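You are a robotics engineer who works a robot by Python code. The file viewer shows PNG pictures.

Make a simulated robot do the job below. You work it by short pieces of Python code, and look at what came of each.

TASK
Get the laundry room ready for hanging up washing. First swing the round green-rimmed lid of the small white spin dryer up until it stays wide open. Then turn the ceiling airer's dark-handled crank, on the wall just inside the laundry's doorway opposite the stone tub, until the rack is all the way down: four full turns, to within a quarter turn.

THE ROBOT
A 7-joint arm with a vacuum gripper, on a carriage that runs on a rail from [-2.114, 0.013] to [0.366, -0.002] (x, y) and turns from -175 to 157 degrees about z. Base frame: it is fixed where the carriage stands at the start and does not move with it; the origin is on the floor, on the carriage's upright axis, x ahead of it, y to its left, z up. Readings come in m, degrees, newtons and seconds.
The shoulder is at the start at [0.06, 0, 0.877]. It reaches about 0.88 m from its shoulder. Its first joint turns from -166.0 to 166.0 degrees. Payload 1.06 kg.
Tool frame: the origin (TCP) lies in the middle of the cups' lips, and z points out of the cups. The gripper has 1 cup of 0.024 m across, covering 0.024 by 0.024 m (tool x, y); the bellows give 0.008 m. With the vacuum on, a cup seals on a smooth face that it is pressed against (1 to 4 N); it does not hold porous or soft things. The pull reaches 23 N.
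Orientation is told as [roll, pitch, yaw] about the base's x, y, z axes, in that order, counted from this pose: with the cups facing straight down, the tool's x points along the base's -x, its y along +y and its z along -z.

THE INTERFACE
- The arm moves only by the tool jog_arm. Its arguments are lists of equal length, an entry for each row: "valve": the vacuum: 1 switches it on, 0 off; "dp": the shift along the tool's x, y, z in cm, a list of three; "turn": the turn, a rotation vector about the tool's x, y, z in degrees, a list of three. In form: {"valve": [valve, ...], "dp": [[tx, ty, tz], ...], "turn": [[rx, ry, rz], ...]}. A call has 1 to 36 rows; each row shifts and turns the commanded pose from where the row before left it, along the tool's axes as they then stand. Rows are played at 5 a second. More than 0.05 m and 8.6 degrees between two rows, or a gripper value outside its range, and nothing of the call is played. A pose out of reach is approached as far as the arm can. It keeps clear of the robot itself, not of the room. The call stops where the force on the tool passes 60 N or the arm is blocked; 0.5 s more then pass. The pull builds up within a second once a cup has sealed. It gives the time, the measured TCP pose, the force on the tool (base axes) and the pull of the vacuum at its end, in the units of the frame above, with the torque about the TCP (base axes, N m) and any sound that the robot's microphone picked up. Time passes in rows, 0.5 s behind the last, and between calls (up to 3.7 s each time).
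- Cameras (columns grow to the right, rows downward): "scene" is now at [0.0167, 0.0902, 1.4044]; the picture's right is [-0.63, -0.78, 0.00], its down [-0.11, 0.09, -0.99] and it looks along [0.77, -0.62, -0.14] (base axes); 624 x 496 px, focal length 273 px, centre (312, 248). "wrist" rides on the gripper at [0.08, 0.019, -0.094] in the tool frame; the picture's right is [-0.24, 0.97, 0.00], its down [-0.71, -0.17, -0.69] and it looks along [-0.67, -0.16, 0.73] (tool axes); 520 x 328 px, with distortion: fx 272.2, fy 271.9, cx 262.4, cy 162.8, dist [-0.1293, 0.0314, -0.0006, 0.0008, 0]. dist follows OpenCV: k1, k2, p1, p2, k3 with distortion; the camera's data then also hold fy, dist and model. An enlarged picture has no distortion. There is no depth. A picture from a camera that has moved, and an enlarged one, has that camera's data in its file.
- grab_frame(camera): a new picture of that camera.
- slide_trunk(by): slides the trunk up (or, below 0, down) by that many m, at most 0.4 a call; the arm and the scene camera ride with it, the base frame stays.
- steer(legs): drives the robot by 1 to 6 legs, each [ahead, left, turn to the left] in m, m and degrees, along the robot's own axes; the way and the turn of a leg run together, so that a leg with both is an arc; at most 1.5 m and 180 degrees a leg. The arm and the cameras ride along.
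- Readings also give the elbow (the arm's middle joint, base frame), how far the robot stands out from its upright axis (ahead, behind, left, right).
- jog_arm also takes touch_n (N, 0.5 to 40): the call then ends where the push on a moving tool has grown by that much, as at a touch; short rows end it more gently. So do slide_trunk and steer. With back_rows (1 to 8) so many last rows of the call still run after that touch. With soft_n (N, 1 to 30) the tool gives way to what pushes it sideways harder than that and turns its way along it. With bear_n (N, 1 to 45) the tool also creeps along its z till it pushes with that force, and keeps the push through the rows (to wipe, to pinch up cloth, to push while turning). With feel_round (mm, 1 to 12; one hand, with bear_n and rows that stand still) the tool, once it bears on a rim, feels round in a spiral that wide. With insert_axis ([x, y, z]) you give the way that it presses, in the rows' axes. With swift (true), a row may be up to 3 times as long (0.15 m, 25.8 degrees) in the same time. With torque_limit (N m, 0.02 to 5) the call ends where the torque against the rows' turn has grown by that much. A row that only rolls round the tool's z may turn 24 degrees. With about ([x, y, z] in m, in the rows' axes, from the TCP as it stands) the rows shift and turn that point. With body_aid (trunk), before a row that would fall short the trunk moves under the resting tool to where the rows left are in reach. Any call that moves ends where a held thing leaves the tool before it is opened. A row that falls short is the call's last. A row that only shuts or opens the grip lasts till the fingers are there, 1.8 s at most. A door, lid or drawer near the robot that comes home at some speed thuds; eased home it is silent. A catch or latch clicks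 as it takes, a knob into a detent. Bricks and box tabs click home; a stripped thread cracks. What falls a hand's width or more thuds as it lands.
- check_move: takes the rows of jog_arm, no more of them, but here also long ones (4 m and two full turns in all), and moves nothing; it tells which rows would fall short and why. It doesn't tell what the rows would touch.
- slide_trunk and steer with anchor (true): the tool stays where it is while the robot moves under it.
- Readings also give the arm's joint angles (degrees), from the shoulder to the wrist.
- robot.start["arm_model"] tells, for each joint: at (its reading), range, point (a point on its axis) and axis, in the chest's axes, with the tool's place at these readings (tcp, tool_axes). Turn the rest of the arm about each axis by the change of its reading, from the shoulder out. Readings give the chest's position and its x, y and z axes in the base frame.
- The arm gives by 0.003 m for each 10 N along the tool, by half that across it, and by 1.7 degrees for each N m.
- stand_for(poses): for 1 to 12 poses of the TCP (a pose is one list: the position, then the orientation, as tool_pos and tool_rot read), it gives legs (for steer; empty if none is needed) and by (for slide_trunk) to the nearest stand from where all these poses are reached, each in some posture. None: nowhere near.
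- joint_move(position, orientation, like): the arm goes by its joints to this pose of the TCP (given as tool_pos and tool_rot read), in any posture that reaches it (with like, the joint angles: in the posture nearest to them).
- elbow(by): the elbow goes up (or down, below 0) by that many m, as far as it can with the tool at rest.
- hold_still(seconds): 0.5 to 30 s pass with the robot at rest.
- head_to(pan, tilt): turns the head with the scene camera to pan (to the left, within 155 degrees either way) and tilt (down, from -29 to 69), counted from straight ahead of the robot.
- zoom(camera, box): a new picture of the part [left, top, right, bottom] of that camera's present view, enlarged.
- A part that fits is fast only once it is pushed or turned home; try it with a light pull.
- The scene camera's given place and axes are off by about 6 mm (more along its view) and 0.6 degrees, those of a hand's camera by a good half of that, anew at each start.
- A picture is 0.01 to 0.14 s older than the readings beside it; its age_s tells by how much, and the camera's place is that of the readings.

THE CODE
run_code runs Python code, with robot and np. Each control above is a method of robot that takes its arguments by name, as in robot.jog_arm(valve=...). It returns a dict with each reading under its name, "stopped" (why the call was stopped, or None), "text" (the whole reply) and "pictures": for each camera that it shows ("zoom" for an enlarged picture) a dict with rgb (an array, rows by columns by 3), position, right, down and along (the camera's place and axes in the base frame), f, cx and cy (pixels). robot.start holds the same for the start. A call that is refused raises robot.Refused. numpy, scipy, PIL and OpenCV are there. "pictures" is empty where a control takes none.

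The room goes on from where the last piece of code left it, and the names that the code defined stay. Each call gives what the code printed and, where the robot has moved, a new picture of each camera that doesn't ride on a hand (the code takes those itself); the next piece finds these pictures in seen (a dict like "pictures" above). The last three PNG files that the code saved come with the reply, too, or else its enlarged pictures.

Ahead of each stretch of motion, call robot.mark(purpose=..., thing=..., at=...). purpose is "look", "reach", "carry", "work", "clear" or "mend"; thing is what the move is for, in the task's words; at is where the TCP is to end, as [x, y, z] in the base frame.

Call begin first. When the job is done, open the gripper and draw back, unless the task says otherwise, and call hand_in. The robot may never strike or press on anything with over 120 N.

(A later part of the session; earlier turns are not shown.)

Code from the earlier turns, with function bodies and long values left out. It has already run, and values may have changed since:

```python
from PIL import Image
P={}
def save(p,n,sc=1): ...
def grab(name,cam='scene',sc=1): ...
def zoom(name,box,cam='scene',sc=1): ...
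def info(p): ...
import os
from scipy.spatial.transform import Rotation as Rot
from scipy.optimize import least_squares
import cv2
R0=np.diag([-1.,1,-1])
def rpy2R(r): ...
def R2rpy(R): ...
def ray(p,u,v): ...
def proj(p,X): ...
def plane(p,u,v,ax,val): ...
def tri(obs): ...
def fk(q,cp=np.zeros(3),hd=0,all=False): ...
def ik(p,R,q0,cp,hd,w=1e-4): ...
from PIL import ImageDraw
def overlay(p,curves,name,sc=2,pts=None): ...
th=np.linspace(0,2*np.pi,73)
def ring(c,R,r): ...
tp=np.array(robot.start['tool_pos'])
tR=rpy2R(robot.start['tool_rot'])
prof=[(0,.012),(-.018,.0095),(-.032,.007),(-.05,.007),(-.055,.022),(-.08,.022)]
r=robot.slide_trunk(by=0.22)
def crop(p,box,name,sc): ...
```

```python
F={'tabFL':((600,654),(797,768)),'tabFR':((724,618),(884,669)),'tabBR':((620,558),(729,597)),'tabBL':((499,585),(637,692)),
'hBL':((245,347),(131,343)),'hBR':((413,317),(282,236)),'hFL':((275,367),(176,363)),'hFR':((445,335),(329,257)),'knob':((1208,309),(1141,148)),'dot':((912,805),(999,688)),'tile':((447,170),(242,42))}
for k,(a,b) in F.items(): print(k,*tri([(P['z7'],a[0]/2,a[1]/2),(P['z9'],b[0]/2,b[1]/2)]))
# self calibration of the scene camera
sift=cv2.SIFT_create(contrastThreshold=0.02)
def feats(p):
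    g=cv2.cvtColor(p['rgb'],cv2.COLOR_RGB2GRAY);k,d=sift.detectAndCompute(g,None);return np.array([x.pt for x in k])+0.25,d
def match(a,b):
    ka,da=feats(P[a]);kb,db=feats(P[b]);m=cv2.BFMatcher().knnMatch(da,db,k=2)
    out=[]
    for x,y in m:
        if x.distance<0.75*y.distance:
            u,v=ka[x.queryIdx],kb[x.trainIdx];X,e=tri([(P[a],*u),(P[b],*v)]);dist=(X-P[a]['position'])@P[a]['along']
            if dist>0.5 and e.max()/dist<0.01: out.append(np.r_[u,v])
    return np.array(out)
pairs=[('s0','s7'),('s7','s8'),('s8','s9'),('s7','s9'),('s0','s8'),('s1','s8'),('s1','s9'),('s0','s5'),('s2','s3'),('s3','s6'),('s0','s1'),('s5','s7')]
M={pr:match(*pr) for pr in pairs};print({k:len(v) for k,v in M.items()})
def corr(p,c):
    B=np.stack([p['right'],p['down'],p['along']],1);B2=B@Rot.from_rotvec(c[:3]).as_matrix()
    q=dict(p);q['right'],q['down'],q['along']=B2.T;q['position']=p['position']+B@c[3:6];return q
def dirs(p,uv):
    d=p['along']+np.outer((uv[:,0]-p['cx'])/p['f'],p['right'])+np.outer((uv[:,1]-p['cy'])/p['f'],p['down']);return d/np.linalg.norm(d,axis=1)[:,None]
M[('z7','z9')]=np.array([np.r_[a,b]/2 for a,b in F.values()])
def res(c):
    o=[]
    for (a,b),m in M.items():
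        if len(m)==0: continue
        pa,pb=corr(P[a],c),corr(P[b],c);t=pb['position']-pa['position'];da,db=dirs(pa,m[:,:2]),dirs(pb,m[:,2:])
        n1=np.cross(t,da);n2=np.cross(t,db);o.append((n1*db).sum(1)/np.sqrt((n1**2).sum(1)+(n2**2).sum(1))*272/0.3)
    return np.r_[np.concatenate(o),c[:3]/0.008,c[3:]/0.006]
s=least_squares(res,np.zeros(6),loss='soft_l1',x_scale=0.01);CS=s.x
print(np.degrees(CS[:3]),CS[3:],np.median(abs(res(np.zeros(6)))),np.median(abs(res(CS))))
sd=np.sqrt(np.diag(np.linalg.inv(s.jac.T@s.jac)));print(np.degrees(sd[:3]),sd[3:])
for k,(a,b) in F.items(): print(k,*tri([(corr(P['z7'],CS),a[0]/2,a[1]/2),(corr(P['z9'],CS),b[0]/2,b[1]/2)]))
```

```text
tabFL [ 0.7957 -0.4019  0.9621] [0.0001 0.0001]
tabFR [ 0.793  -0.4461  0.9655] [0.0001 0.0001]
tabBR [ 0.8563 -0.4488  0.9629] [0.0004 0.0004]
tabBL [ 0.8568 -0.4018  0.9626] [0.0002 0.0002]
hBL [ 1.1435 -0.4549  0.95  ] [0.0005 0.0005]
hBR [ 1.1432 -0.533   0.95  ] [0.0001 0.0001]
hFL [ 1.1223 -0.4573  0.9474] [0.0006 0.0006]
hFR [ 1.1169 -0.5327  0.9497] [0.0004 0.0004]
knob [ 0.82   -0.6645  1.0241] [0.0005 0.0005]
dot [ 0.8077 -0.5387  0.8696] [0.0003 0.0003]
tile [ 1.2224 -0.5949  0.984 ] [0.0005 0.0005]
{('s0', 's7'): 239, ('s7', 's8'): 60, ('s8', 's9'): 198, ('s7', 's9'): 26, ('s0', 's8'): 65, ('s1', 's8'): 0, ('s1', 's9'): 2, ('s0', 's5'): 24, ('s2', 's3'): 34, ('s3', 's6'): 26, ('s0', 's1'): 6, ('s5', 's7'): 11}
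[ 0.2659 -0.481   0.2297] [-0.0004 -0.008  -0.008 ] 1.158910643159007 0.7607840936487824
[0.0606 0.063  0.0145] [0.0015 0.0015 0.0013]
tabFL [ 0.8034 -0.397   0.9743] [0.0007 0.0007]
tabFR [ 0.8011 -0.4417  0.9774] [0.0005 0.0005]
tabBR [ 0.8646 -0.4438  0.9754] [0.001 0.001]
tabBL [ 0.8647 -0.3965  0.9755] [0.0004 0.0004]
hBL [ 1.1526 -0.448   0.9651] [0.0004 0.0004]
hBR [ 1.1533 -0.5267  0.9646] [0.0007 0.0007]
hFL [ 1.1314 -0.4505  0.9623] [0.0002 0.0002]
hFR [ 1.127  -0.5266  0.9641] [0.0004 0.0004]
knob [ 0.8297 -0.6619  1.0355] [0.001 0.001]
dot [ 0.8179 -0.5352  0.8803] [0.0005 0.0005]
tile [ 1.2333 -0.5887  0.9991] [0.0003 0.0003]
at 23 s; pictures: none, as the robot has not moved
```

```python
def fitc(pts):
    pts=np.array(pts);s=least_squares(lambda c:np.hypot(pts[:,0]-c[0],pts[:,1]-c[1])-c[2],[.97,-.49,.16]);return s.x,abs(s.fun).max()
p9=corr(P['z9'],CS);p7=corr(P['z7'],CS)
rim9=[(72,530),(100,650),(165,730),(260,778),(420,803),(560,795),(680,765),(930,600),(985,510),(1008,410),(950,290),(740,190),(600,178),(440,205)]
rim7=[(100,485),(130,545),(230,603),(370,638),(480,648),(800,622),(920,580),(1000,520),(1012,485)]
lid9=[(113,520),(135,620),(215,700),(330,738),(460,746),(600,735),(880,600),(945,510),(970,410)]
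for zz in (.94,.95,.955,.96,.97):
    print(zz,fitc([plane(p9,u/2,v/2,2,zz) for u,v in rim9]),fitc([plane(p7,u/2,v/2,2,zz) for u,v in rim7]),fitc([plane(p9,u/2,v/2,2,zz) for u,v in lid9]))
crop(P['z7'],(220,255,400,370),'c7',7)
zoom('z9b',[255,325,315,373],sc=2)
```

```text
0.94 (array([ 0.9972, -0.5059,  0.1718]), np.float64(0.002266439279011212)) (array([ 1.0287, -0.5162,  0.1746]), np.float64(0.002463156263725841)) (array([ 1.0029, -0.5129,  0.1596]), np.float64(0.002572133590843434))
0.95 (array([ 0.9886, -0.4971,  0.1692]), np.float64(0.00223243516931787)) (array([ 1.0061, -0.5023,  0.1707]), np.float64(0.00240794174556222)) (array([ 0.9942, -0.504 ,  0.1572]), np.float64(0.0025335423848858174))
0.955 (array([ 0.9843, -0.4927,  0.1679]), np.float64(0.0022154327789667416)) (array([ 0.9948, -0.4953,  0.1688]), np.float64(0.0023803346940662884)) (array([ 0.9899, -0.4996,  0.156 ]), np.float64(0.002514246775858986))
0.96 (array([ 0.98  , -0.4883,  0.1667]), np.float64(0.002198430138954627)) (array([ 0.9835, -0.4884,  0.1668]), np.float64(0.002352727642270097)) (array([ 0.9855, -0.4951,  0.1548]), np.float64(0.002494951165665088))
0.97 (array([ 0.9714, -0.4796,  0.1641]), np.float64(0.002164423992202069)) (array([ 0.9609, -0.4744,  0.1629]), np.float64(0.0022975133064880304)) (array([ 0.9768, -0.4862,  0.1524]), np.float64(0.002456360123476664))
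at 23 s; pictures: c7.png, z9b.png
```

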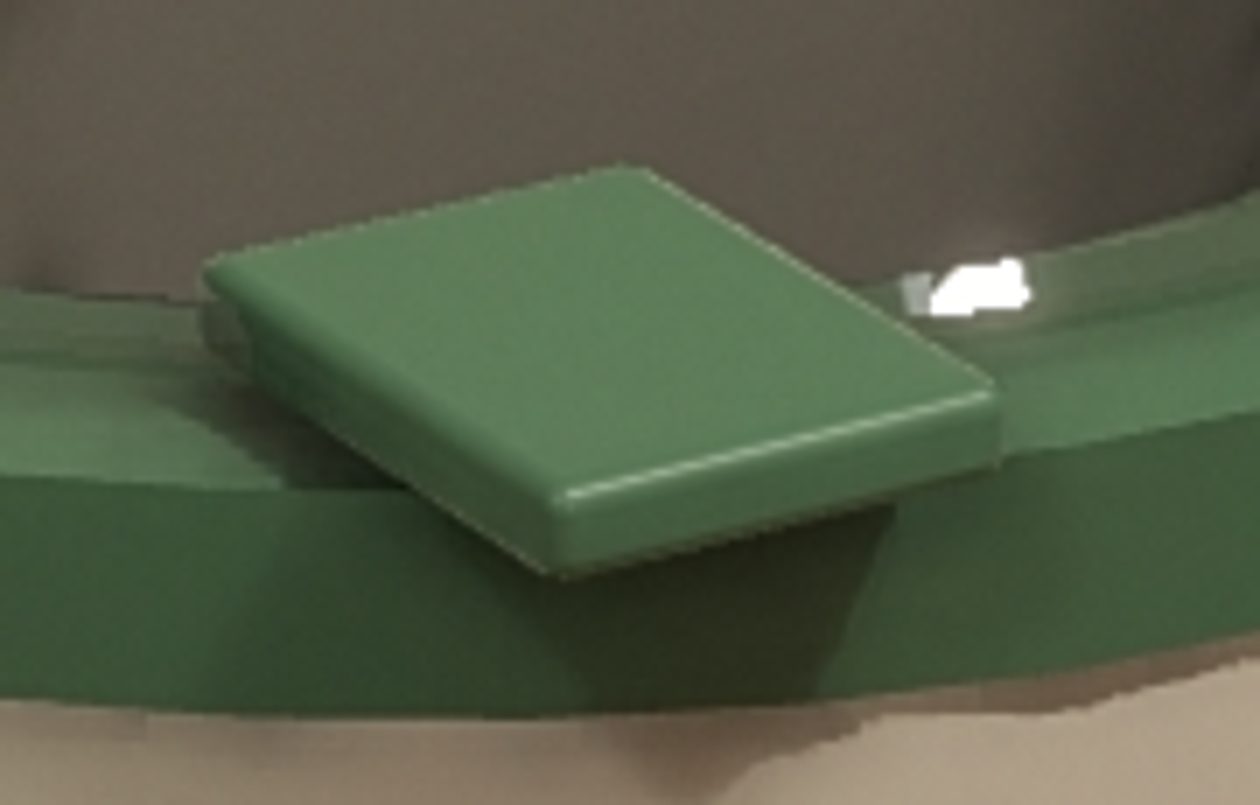

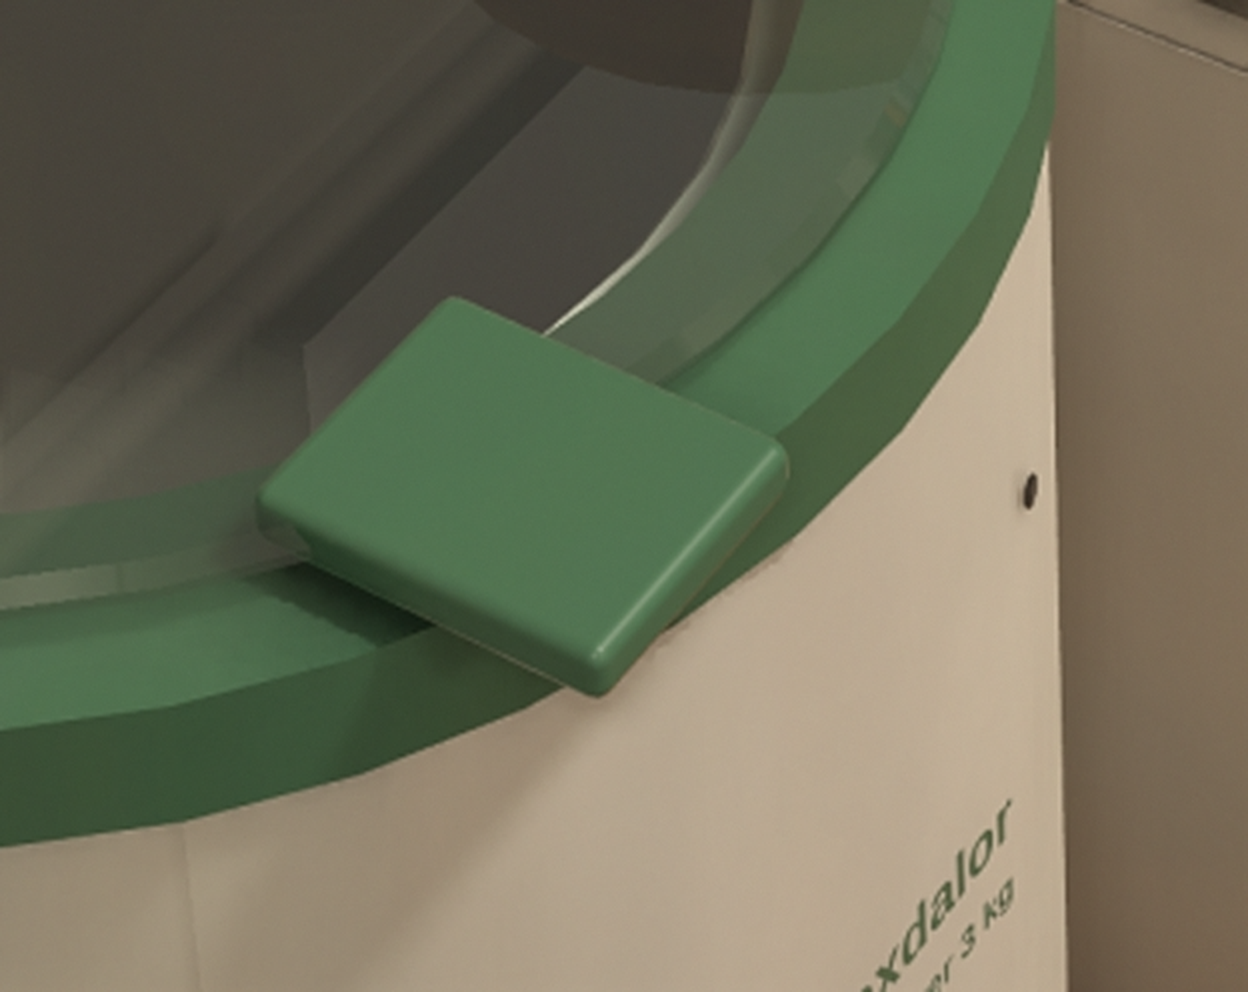

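```python
from scipy.spatial.transform import Slerp
last=r
def cur(): return np.array(last['tool_pos']),rpy2R(last['tool_rot'])
def rows(poses,valve=0,start=None):
    p,R=start if start is not None else cur();dp=[];tu=[]
    for q,S in poses:
        dp.append((R.T@(np.array(q)-p)*100).tolist());tu.append(Rot.from_matrix(R.T@S).as_rotvec(degrees=True).tolist());p,R=np.array(q),S
    return dict(valve=[valve]*len(dp) if np.isscalar(valve) else list(valve),dp=dp,turn=tu)
def ease(n,k=2):
    w=np.minimum(np.minimum(np.arange(1,n+1),np.arange(n,0,-1))/(k+1),1);return np.cumsum(w)/w.sum()
def line(a,b,step=.04,ang=7.5,k=2):
    (p,R),(q,S)=a,b;p=np.array(p);q=np.array(q);d=np.linalg.norm(q-p);an=np.degrees(Rot.from_matrix(R.T@S).magnitude())
    n=1
    while True:
        ts=ease(n,k);m=np.diff(np.r_[0,ts]).max()
        if m*d<=step and m*an<=ang:break
        n+=1
    sl=Slerp([0,1],Rot.from_matrix([R,S]));return [(p+(q-p)*t,sl(min(t,1)).as_matrix()) for t in ts]
def aim(yaw,up=0,roll=0):
    return Rot.from_euler('z',yaw,degrees=True).as_matrix()@Rot.from_euler('y',-90-up,degrees=True).as_matrix()@R0@Rot.from_euler('z',roll,degrees=True).as_matrix()
def sim(poses,q=None,cp=None,hd=None,every=1):
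    q=np.array(last['joint angles']) if q is None else q;cp=last['chest position'] if cp is None else cp;hd=last['robot x, y, heading'][2] if hd is None else hd
    for i,(p,R) in enumerate(poses):
        q,e,ea=ik(np.array(p),R,q,cp,hd)
        if i%every==0 or i==len(poses)-1:
            pts=fk(q,cp,hd,True)[2];print(i,np.round(p,3),np.round(q),round(e,4),round(ea,1),'el',np.round(pts[3],2),'wr',np.round(pts[5],2))
    return q
def go(poses,valve=0,start=None,**kw):
    global last
    last=robot.jog_arm(**rows(poses,valve,start),**kw);print(last['stopped']);print(last['text']);return last
RL=aim(-24);print(RL)
under=np.array([0.821,-0.416,0.940]);pre=under-RL[:,2]*0.085
path=line(cur(),(pre,RL))
q=sim(path,every=2)
print(robot.check_move(**rows(path))['text'])
H=np.array([1.138,0,0.968])
arc=[(under,RL)]+[(np.array([H[0]-.315*np.cos(a),-.416,H[2]+.315*np.sin(a)-.015]),RL) for a in np.radians(np.arange(0,56,11))]+[(np.array([x,-.416+(x-.96)*.08,1.21]),RL) for x in (1.0,1.05,1.1,1.13,1.15,1.17,1.18)]
sim(arc,q)
print(robot.check_move(**rows(path+arc))['text'])
```

```text
[[-0.      0.4067  0.9135]
 [ 0.      0.9135 -0.4067]
 [-1.      0.     -0.    ]]
0 [ 0.3   -0.457  1.212] [ 60.   9. -17.  89.   5.  82. -77.] 0.0 0.0 el [ 0.39 -0.12  1.42] wr [ 0.29 -0.45  1.41]
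2 [ 0.354 -0.447  1.179] [ 59.   4. -15. 101.  14.  73. -78.] 0.0 0.0 el [ 0.4  -0.09  1.42] wr [ 0.31 -0.43  1.37]
4 [ 0.419 -0.436  1.139] [ 57.   1. -13. 114.  29.  61. -84.] 0.0 0.0 el [ 0.4  -0.07  1.43] wr [ 0.34 -0.4   1.32]
6 [ 0.484 -0.425  1.099] [ 55.   0. -11. 126.  49.  51. -99.] 0.0 0.0 el [ 0.4  -0.07  1.43] wr [ 0.37 -0.37  1.25]
8 [ 0.549 -0.414  1.06 ] [  52.    5.   -7.  135.   79.   46. -124.] 0.0 0.0 el [ 0.41 -0.09  1.42] wr [ 0.41 -0.35  1.18]
10 [ 0.614 -0.403  1.02 ] [  49.   15.   -2.  140.  111.   53. -153.] 0.0 0.0 el [ 0.43 -0.15  1.41] wr [ 0.45 -0.33  1.11]
12 [ 0.679 -0.392  0.98 ] [  40.   31.   -1.  139.  132.   71. -172.] 0.0 0.0 el [ 0.47 -0.22  1.36] wr [ 0.5  -0.31  1.02]
14 [ 0.733 -0.383  0.947] [  19.   47.  -12.  133.  147.   92. -172.] 0.0 0.0 el [ 0.57 -0.24  1.3 ] wr [ 0.55 -0.3   0.95]
15 [ 0.743 -0.381  0.94 ] [  17.   50.  -12.  131.  150.   95. -172.] 0.0 0.0 el [ 0.59 -0.24  1.28] wr [ 0.56 -0.3   0.94]
every row is in reach
0 [ 0.821 -0.416  0.94 ] [  14.   52.   -9.  118.  155.   83. -169.] 0.0 0.0 el [ 0.61 -0.23  1.27] wr [ 0.64 -0.34  0.94]
1 [ 0.823 -0.416  0.953] [  13.   50.   -9.  118.  155.   82. -169.] 0.0 0.0 el [ 0.6  -0.23  1.28] wr [ 0.64 -0.34  0.95]
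2 [ 0.829 -0.416  1.013] [  12.   40.  -10.  121.  153.   75. -166.] 0.0 0.0 el [ 0.58 -0.2   1.33] wr [ 0.65 -0.34  1.01]
3 [ 0.846 -0.416  1.071] [  11.   32.  -10.  121.  153.   67. -163.] 0.0 0.0 el [ 0.56 -0.17  1.36] wr [ 0.67 -0.34  1.07]
4 [ 0.874 -0.416  1.125] [   9.   26.   -9.  117.  153.   57. -160.] 0.0 0.0 el [ 0.54 -0.15  1.38] wr [ 0.69 -0.34  1.12]
5 [ 0.911 -0.416  1.172] [   7.   24.   -7.  110.  153.   48. -158.] 0.0 0.0 el [ 0.54 -0.14  1.38] wr [ 0.73 -0.34  1.17]
6 [ 0.957 -0.416  1.211] [   4.   25.   -6.  100.  154.   39. -157.] 0.0 0.0 el [ 0.55 -0.13  1.38] wr [ 0.78 -0.34  1.21]
7 [ 1.    -0.413  1.21 ] [   1.   30.   -6.   92.  158.   35. -159.] 0.0 0.0 el [ 0.57 -0.14  1.36] wr [ 0.82 -0.33  1.21]
8 [ 1.05  -0.409  1.21 ] [  -2.   37.   -6.   82.  161.   30. -160.] 0.0 0.0 el [ 0.6  -0.14  1.34] wr [ 0.87 -0.33  1.21]
9 [ 1.1   -0.405  1.21 ] [  -4.   44.   -7.   69.  164.   24. -161.] 0.0 0.0 el [ 0.63 -0.15  1.31] wr [ 0.92 -0.32  1.21]
10 [ 1.13  -0.402  1.21 ] [  -7.   50.  -10.   59.  164.   20. -157.] 0.0 0.0 el [ 0.66 -0.15  1.28] wr [ 0.95 -0.32  1.21]
11 [ 1.15  -0.401  1.21 ] [  -7.   54.  -10.   52.  164.   16. -157.] 0.0 0.0 el [ 0.67 -0.15  1.26] wr [ 0.97 -0.32  1.21]
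12 [ 1.17  -0.399  1.21 ] [  -7.   59.   -8.   42.  163.   11. -156.] 0.0 0.0 el [ 0.68 -0.16  1.24] wr [ 0.99 -0.32  1.21]
13 [ 1.18  -0.398  1.21 ] [  -7.   62.   -7.   36.  161.    8. -156.] 0.0 0.0 el [ 0.69 -0.16  1.22] wr [ 1.   -0.32  1.21]
every row is in reach
at 23 s; pictures: scene
```

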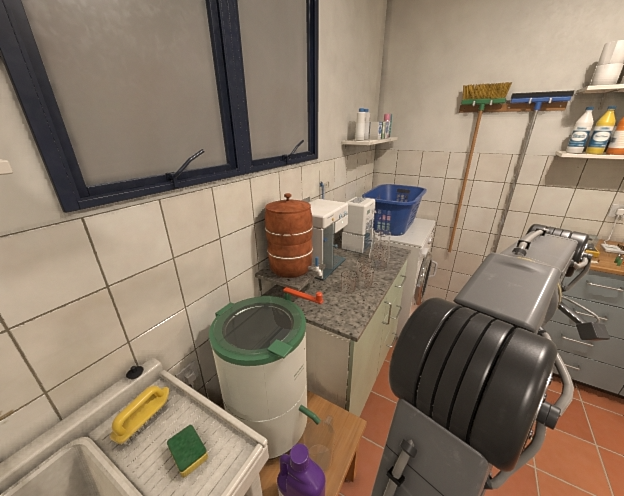

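```python
print(tri([(corr(P['s7'],CS),294,289),(corr(P['s8'],CS),259,379),(corr(P['s9'],CS),266,440)]))
print(tri([(corr(P['s7'],CS),321,324),(corr(P['s8'],CS),297,404),(corr(P['s9'],CS),299,453)]))
RL=aim(-22,0,80)
pre=under-RL[:,2]*0.075
path=line(cur(),(pre,RL))
c=robot.check_move(**rows(path+[(p,RL) for p,_ in arc]))['text'];print(c)
assert 'every row' in c
robot.mark(purpose='reach',thing='spin dryer lid',at=under.tolist())
go(path)
grab('w1','wrist',2.4)
```

```text
(array([ 0.748 , -0.2332,  0.865 ]), array([0.001 , 0.0012, 0.0004]))
(array([ 0.7088, -0.3204,  0.7039]), array([0.0014, 0.0008, 0.0008]))
every row is in reach
None
time: 27.1
tool_pos: [0.7515, -0.3892, 0.9417]
tool_rot: [90.1, -10.1, -111.9]
ft_force: [0.0, 0.4, 1.1]
wrist_torque: [-0.01, 0.0, -0.05]
pull: 0.1
joint angles: [46.3, 51.0, 16.1, 128.3, 136.3, 80.1, -107.7]
elbow: [0.4789, -0.3034, 1.2791]
joints allow a turn about the tool's z of: [360.0, -100.0]
trunk travel left (down, up): [-0.504, 0.086]
robot x, y, heading: [0.356, -0.0015, -30.1]
stands out: [0.542, 2.383, 0.222, 1.435]
chest position: [0.3528, -0.0022, 1.0972]
chest axes: [[0.8648, -0.5021, 0.0], [0.5021, 0.8648, 0.0001], [0.0, -0.0001, 1.0]]
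head pan, tilt: [-30.0, 24.9]
at 27 s; pictures: scene, w1.png
```

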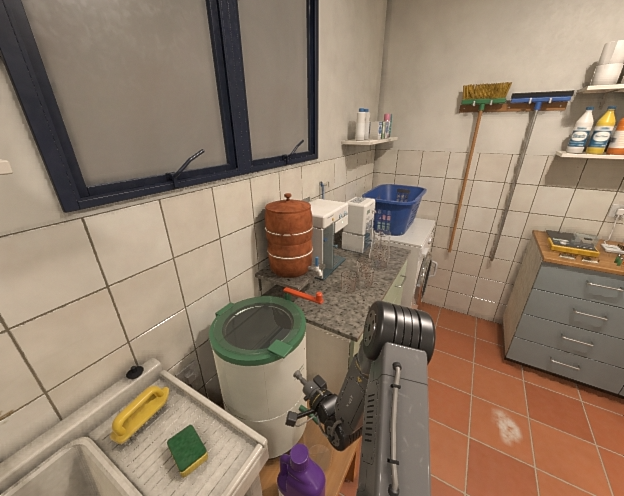

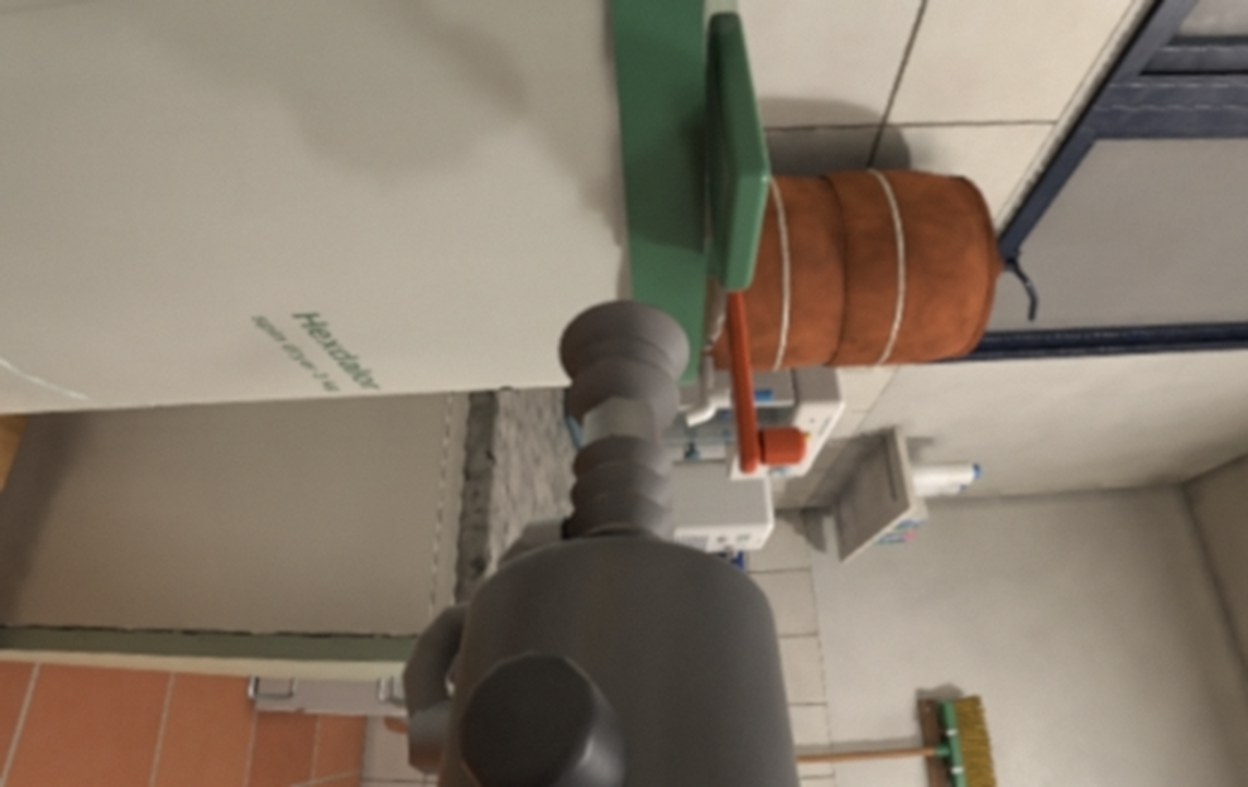

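```python
def box(x0,x1,y0,y1,z): return [[x0,y0,z],[x1,y0,z],[x1,y1,z],[x0,y1,z],[x0,y0,z]]
tp,tR=cur()
rimf=lambda z:[[0.98-.166*np.cos(a),-.488+.166*np.sin(a),z] for a in np.radians(np.arange(-15,60,3))]
cv=[box(.800,.865,-.395,-.445,.965),box(.800,.865,-.395,-.445,.976),rimf(.961),ring(tp,tR,.012)]
overlay(P['w1'],cv,'o',2.4)
zoom('z10',[250,325,354,435]);os.remove('z10.png')
overlay(corr(P['z10'],CS),cv,'o2',2)
for k,w in dict(tabFL=(766,176),tabFR=(750,287),tabBL=(736,14),knob=(805,445),dot=(506,389)).items():
    a,b=F[k];print(k,*tri([(p7,a[0]/2,a[1]/2),(p9,b[0]/2,b[1]/2),(P['w1'],w[0]/2.4,w[1]/2.4)]))
```

```text
tabFL [ 0.8037 -0.3968  0.9743] [0.0005 0.001  0.0008]
tabFR [ 0.8032 -0.4431  0.9757] [0.0005 0.0012 0.0008]
tabBL [ 0.8661 -0.397   0.9743] [0.0003 0.001  0.001 ]
knob [ 0.8296 -0.6612  1.036 ] [0.001  0.0011 0.0008]
dot [ 0.8181 -0.5354  0.88  ] [0.0005 0.0006 0.0001]
at 27 s; pictures: o.png, o2.png
```

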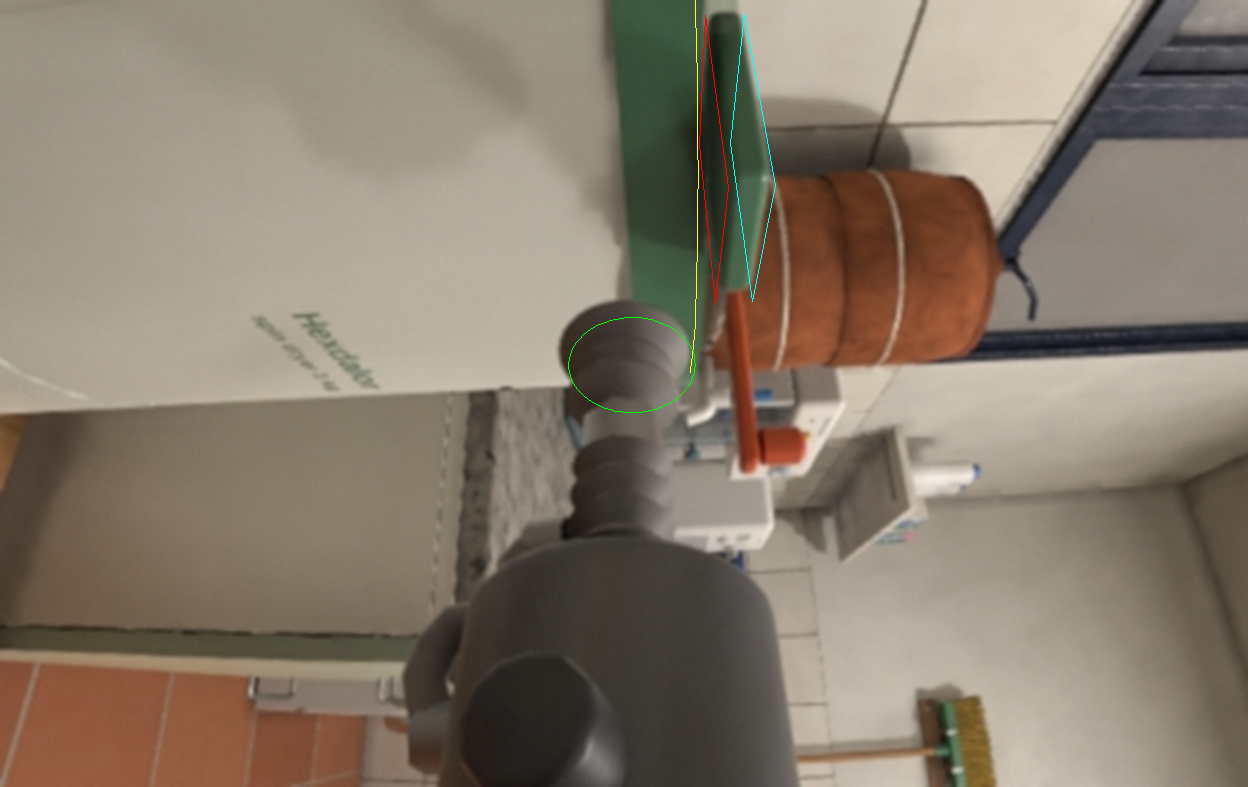

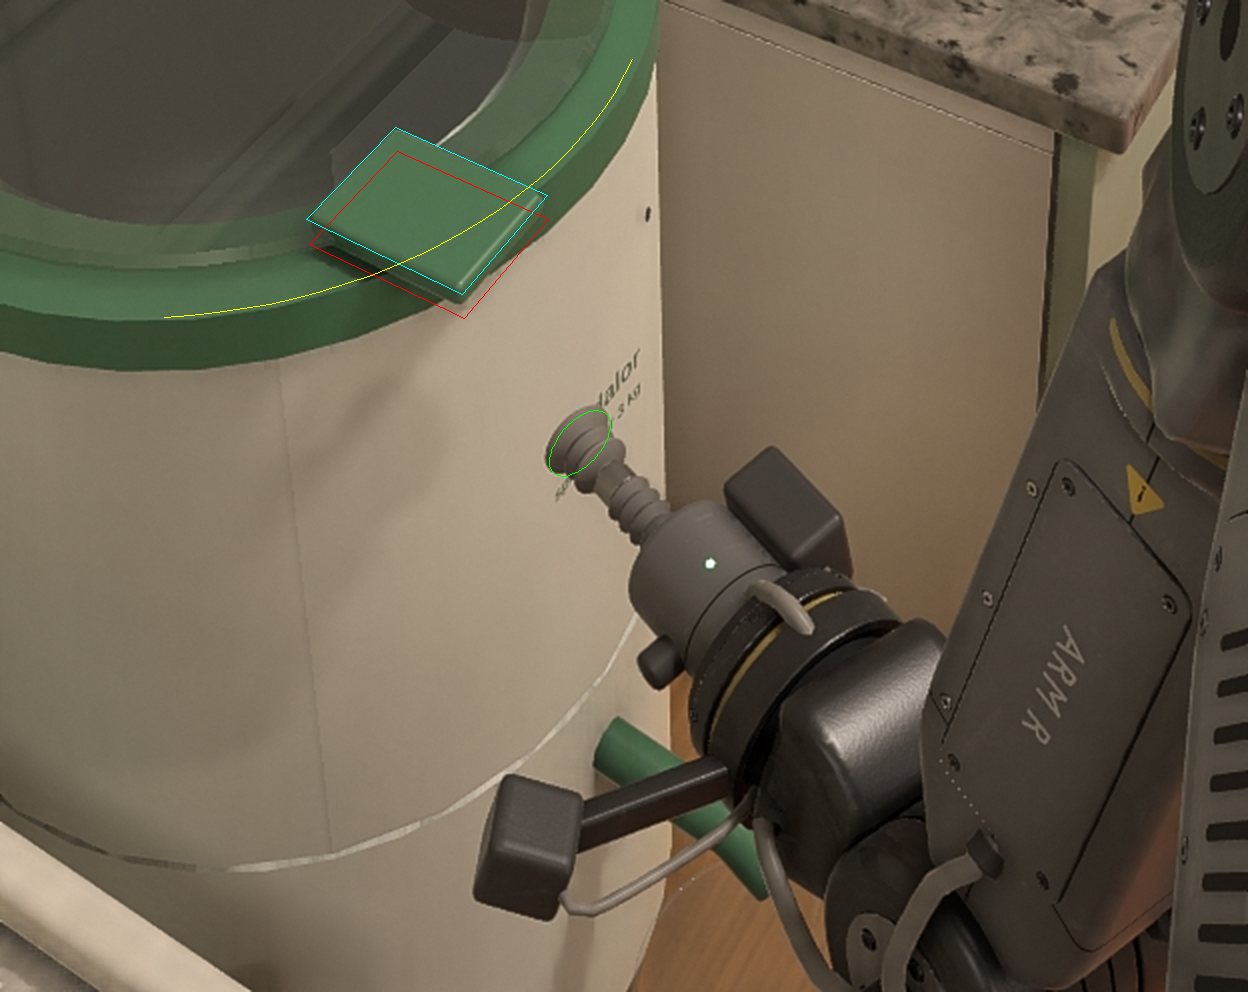

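```python
under=np.array([0.825,-0.413,0.948])
go(line(cur(),(under,RL),step=.025,k=1))
robot.mark(purpose='work',thing='spin dryer lid',at=[1.16,-0.40,1.21])
go([(np.array(p),RL) for p in ([.825,-.413,.958],[.825,-.413,.968],[.826,-.414,.978],[.829,-.416,.990])],touch_n=12)
grab('w2','wrist',2);zoom('z11',[200,270,360,420],sc=2);
```

```text
None
time: 28.5
tool_pos: [0.8248, -0.4111, 0.9472]
tool_rot: [90.0, -10.1, -111.9]
ft_force: [0.0, 0.4, -0.1]
wrist_torque: [0.0, 0.01, -0.02]
pull: 0.0
joint angles: [40.2, 52.9, 19.3, 117.8, 142.9, 72.2, -105.8]
elbow: [0.5126, -0.2949, 1.269]
joints allow a turn about the tool's z of: [360.0, -100.0]
trunk travel left (down, up): [-0.504, 0.086]
robot x, y, heading: [0.356, -0.0015, -30.1]
stands out: [0.616, 2.383, 0.222, 1.435]
chest position: [0.3528, -0.0021, 1.0972]
chest axes: [[0.8648, -0.5021, 0.0], [0.5021, 0.8648, 0.0], [0.0, 0.0, 1.0]]
head pan, tilt: [-30.0, 24.9]
None
time: 30.7
tool_pos: [0.8264, -0.4165, 0.9903]
tool_rot: [90.0, -10.1, -111.9]
ft_force: [-1.1, 1.5, -0.9]
wrist_torque: [-0.03, -0.02, -0.01]
pull: 0.0
joint angles: [40.7, 46.0, 20.3, 119.5, 143.7, 68.4, -102.4]
elbow: [0.5026, -0.2753, 1.3027]
joints allow a turn about the tool's z of: [360.0, -110.0]
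trunk travel left (down, up): [-0.504, 0.086]
robot x, y, heading: [0.356, -0.0015, -30.1]
stands out: [0.621, 2.383, 0.222, 1.435]
chest position: [0.3529, -0.0021, 1.0972]
chest axes: [[0.8648, -0.5021, 0.0], [0.5021, 0.8648, 0.0], [0.0, 0.0, 1.0]]
head pan, tilt: [-30.0, 24.9]
at 31 s; pictures: scene, w2.png, z11.png
```

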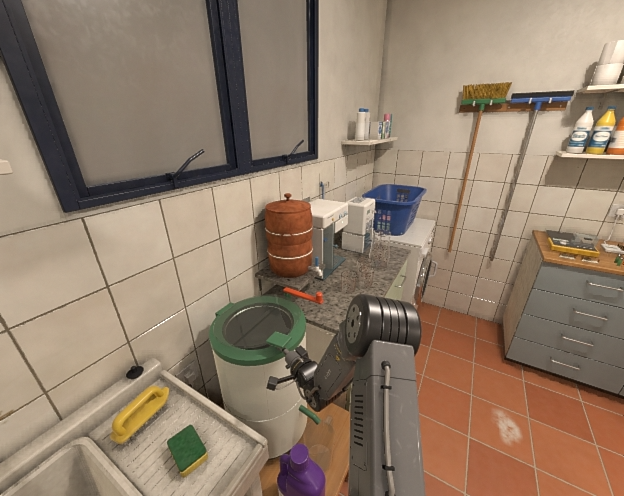

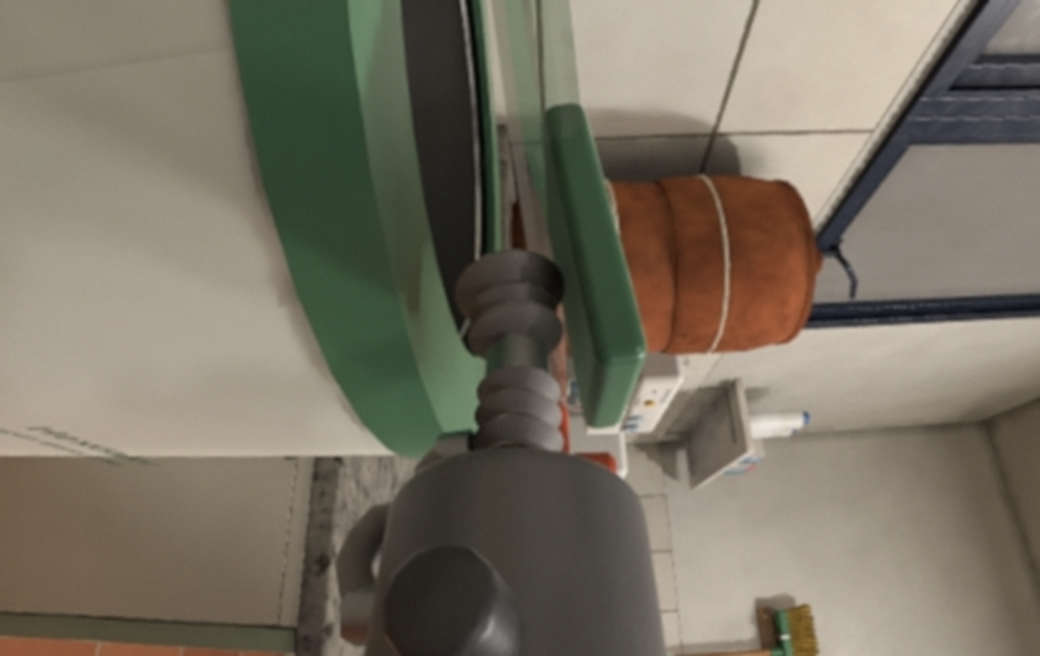

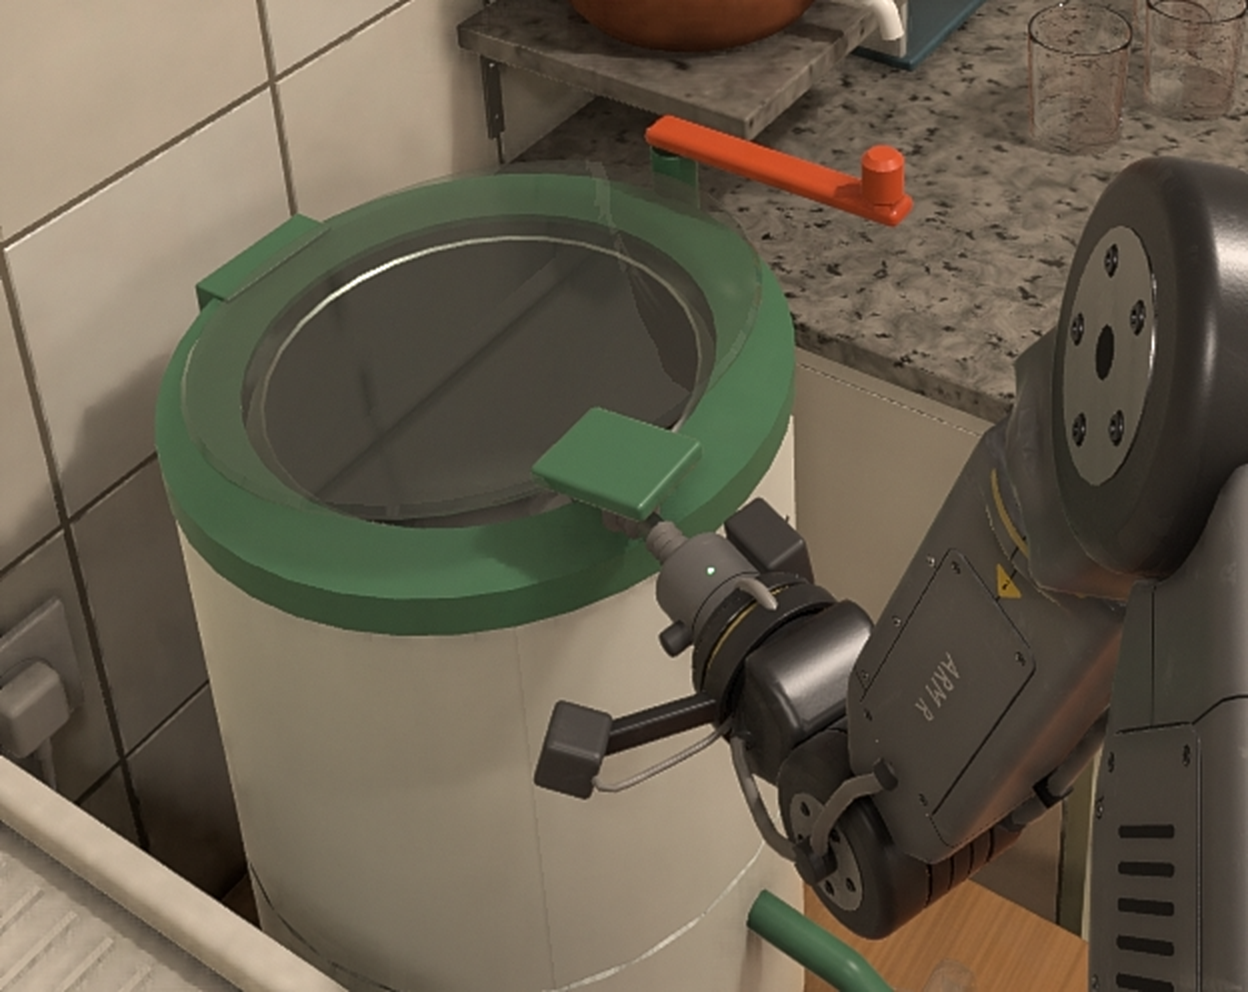

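```python
def lidpt(a,r,y): a=np.radians(a); return np.array([H[0]-r*np.cos(a),y,H[2]+r*np.sin(a)-.012])
ts=ease(13,1)
path=[(lidpt(6.3+(60-6.3)*t,.313-.009*min(1,t*3),-.4165-.002*t),RL) for t in ts]
go(path)
grab('w3','wrist',2);zoom('z12',[170,200,360,380],sc=2);
```

```text
None
time: 33.6
tool_pos: [0.985, -0.4218, 1.2199]
tool_rot: [89.9, -9.9, -112.2]
ft_force: [0.1, 0.1, 0.2]
wrist_torque: [-0.02, 0.01, 0.03]
pull: 0.1
joint angles: [28.8, 31.3, 27.7, 92.8, 155.3, 30.1, -92.6]
elbow: [0.5229, -0.1945, 1.3628]
joints allow a turn about the tool's z of: [280.0, -170.0]
trunk travel left (down, up): [-0.504, 0.086]
robot x, y, heading: [0.3561, -0.0015, -30.1]
stands out: [0.76, 2.383, 0.222, 1.435]
chest position: [0.3529, -0.0021, 1.0973]
chest axes: [[0.8648, -0.5021, 0.0], [0.5021, 0.8648, 0.0], [0.0, 0.0, 1.0]]
head pan, tilt: [-30.0, 24.9]
at 34 s; pictures: scene, w3.png, z12.png
```

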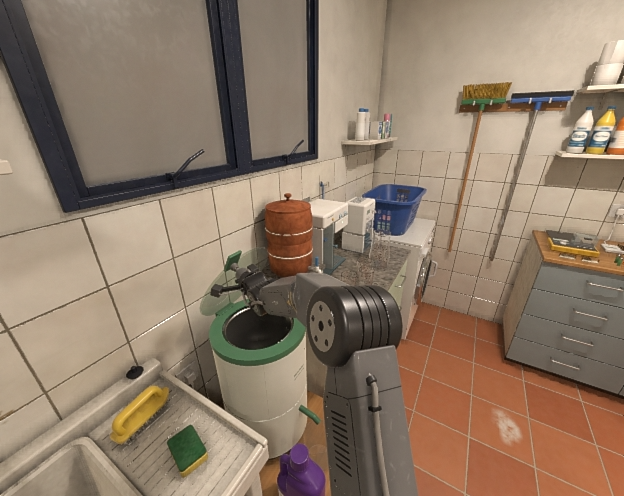

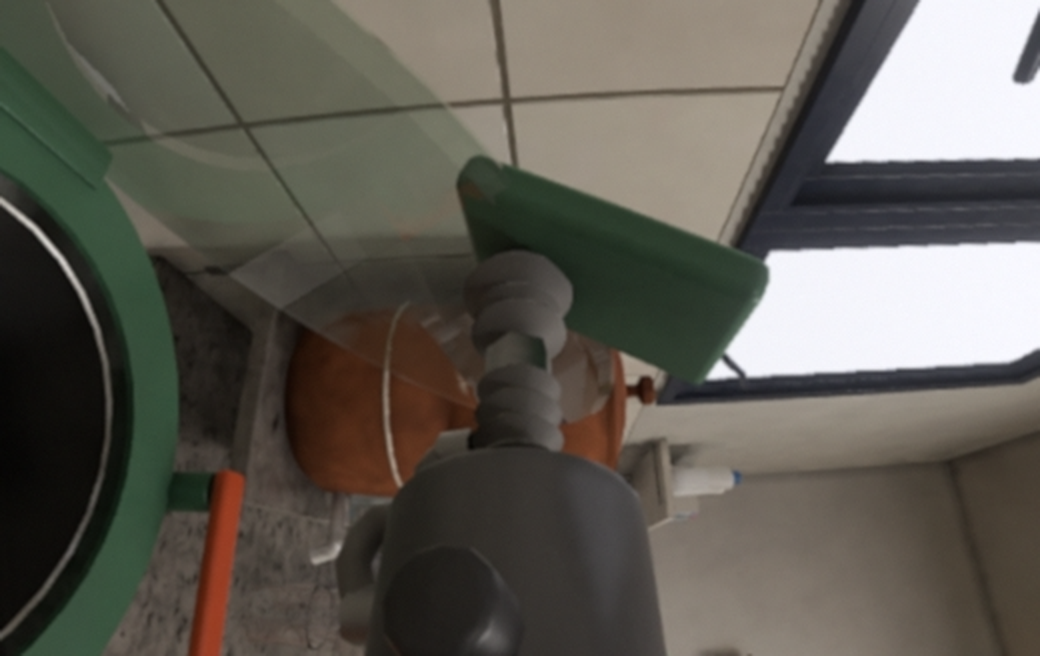

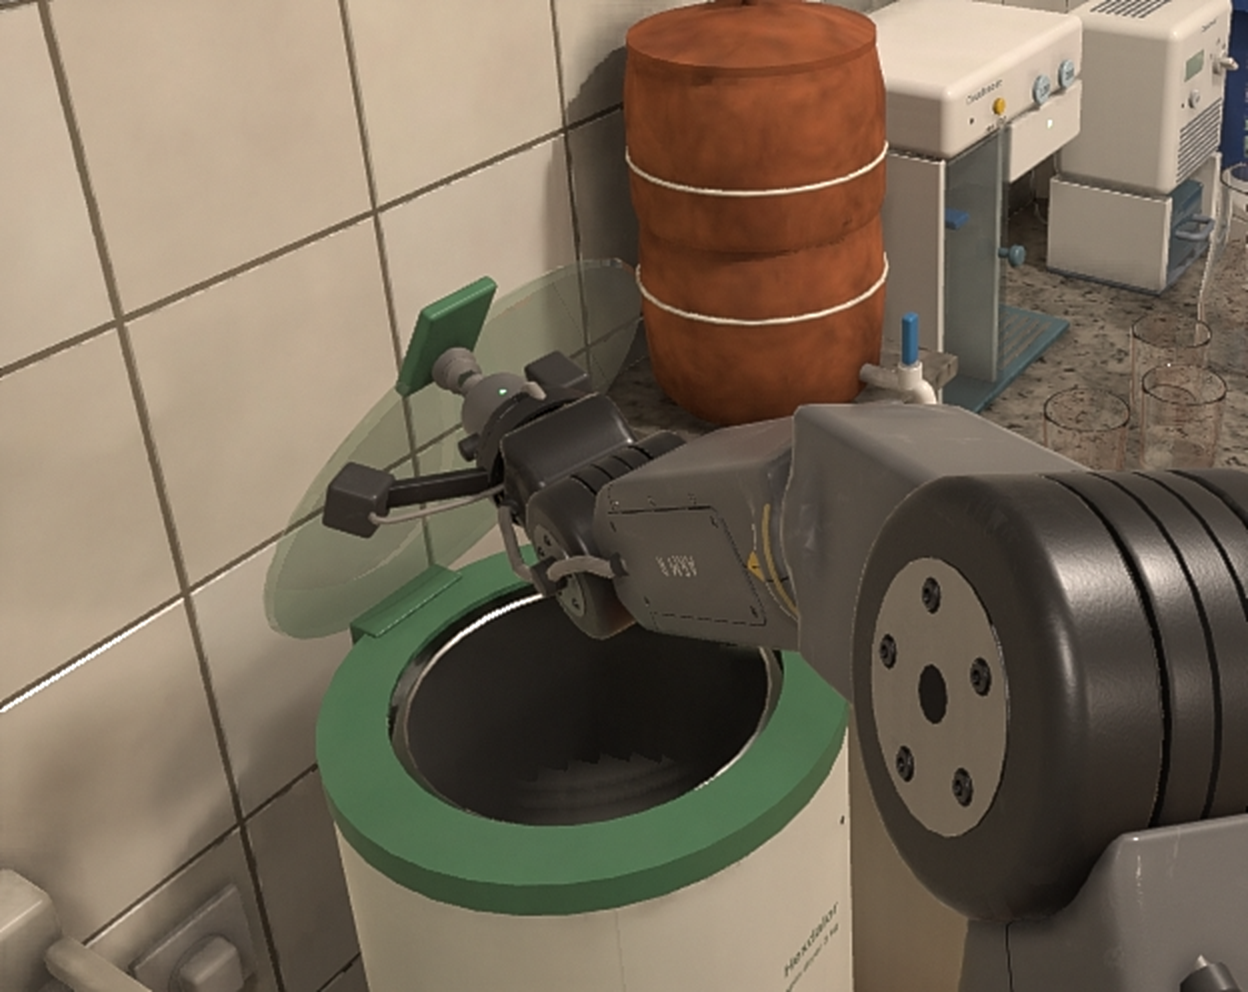

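```python
p12=corr(P['z12'],CS)
a,_=tri([(p12,424/2,313/2),(P['w3'],762/2,264/2)]);b,_=tri([(p12,399/2,386/2),(P['w3'],478/2,157/2)]);print(a,b,np.degrees(np.arctan2(a[2]-b[2],b[0]-a[0])),np.hypot(*(a-H)[[0,2]]),np.hypot(*(b-H)[[0,2]]))
p1=np.array([1.108,-.406,1.205]);p2=np.array([1.16,-.400,1.198])
path=line(cur(),(p1,RL),step=.022,k=1);path2=line((p1,RL),(p2,RL),step=.005,k=0)
c=robot.check_move(**rows(path+path2))['text'];print(c);assert 'every row' in c
go(path)
go(path2,touch_n=5)
grab('w4','wrist',2);zoom('z13',[150,200,340,380],sc=2);
```

```text
[ 0.9798 -0.3983  1.2647] [ 1.013  -0.4026  1.2105] 58.52190212650628 0.33626138149771856 0.2728150977134561
every row is in reach
None
time: 35.5
tool_pos: [1.1111, -0.4041, 1.2041]
tool_rot: [89.9, -9.9, -112.2]
ft_force: [0.3, 0.0, -0.1]
wrist_torque: [-0.01, -0.02, 0.0]
pull: 0.1
joint angles: [6.7, 47.0, 13.0, 64.9, 164.2, 20.8, -94.6]
elbow: [0.6251, -0.1832, 1.2971]
joints allow a turn about the tool's z of: [270.0, -180.0]
trunk travel left (down, up): [-0.504, 0.086]
robot x, y, heading: [0.356, -0.0015, -30.1]
stands out: [0.861, 2.383, 0.222, 1.435]
chest position: [0.3524, -0.0026, 1.0971]
chest axes: [[0.8648, -0.502, 0.0001], [0.502, 0.8648, 0.0], [-0.0001, 0.0, 1.0]]
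head pan, tilt: [-30.0, 24.9]
None
time: 38.1
tool_pos: [1.1612, -0.3997, 1.1988]
tool_rot: [90.1, -10.1, -112.0]
ft_force: [-0.1, 0.2, 0.9]
wrist_torque: [0.01, 0.01, -0.01]
pull: 0.1
joint angles: [0.5, 57.1, 8.3, 47.1, 162.5, 14.1, -90.1]
elbow: [0.6612, -0.1788, 1.2452]
joints allow a turn about the tool's z of: [270.0, -190.0]
trunk travel left (down, up): [-0.504, 0.086]
robot x, y, heading: [0.356, -0.0015, -30.1]
stands out: [0.901, 2.383, 0.222, 1.435]
chest position: [0.3524, -0.0028, 1.0964]
chest axes: [[0.8648, -0.5021, -0.0001], [0.5021, 0.8648, 0.0002], [0.0, -0.0002, 1.0]]
head pan, tilt: [-30.0, 24.9]
at 38 s; pictures: scene, w4.png, z13.png
```

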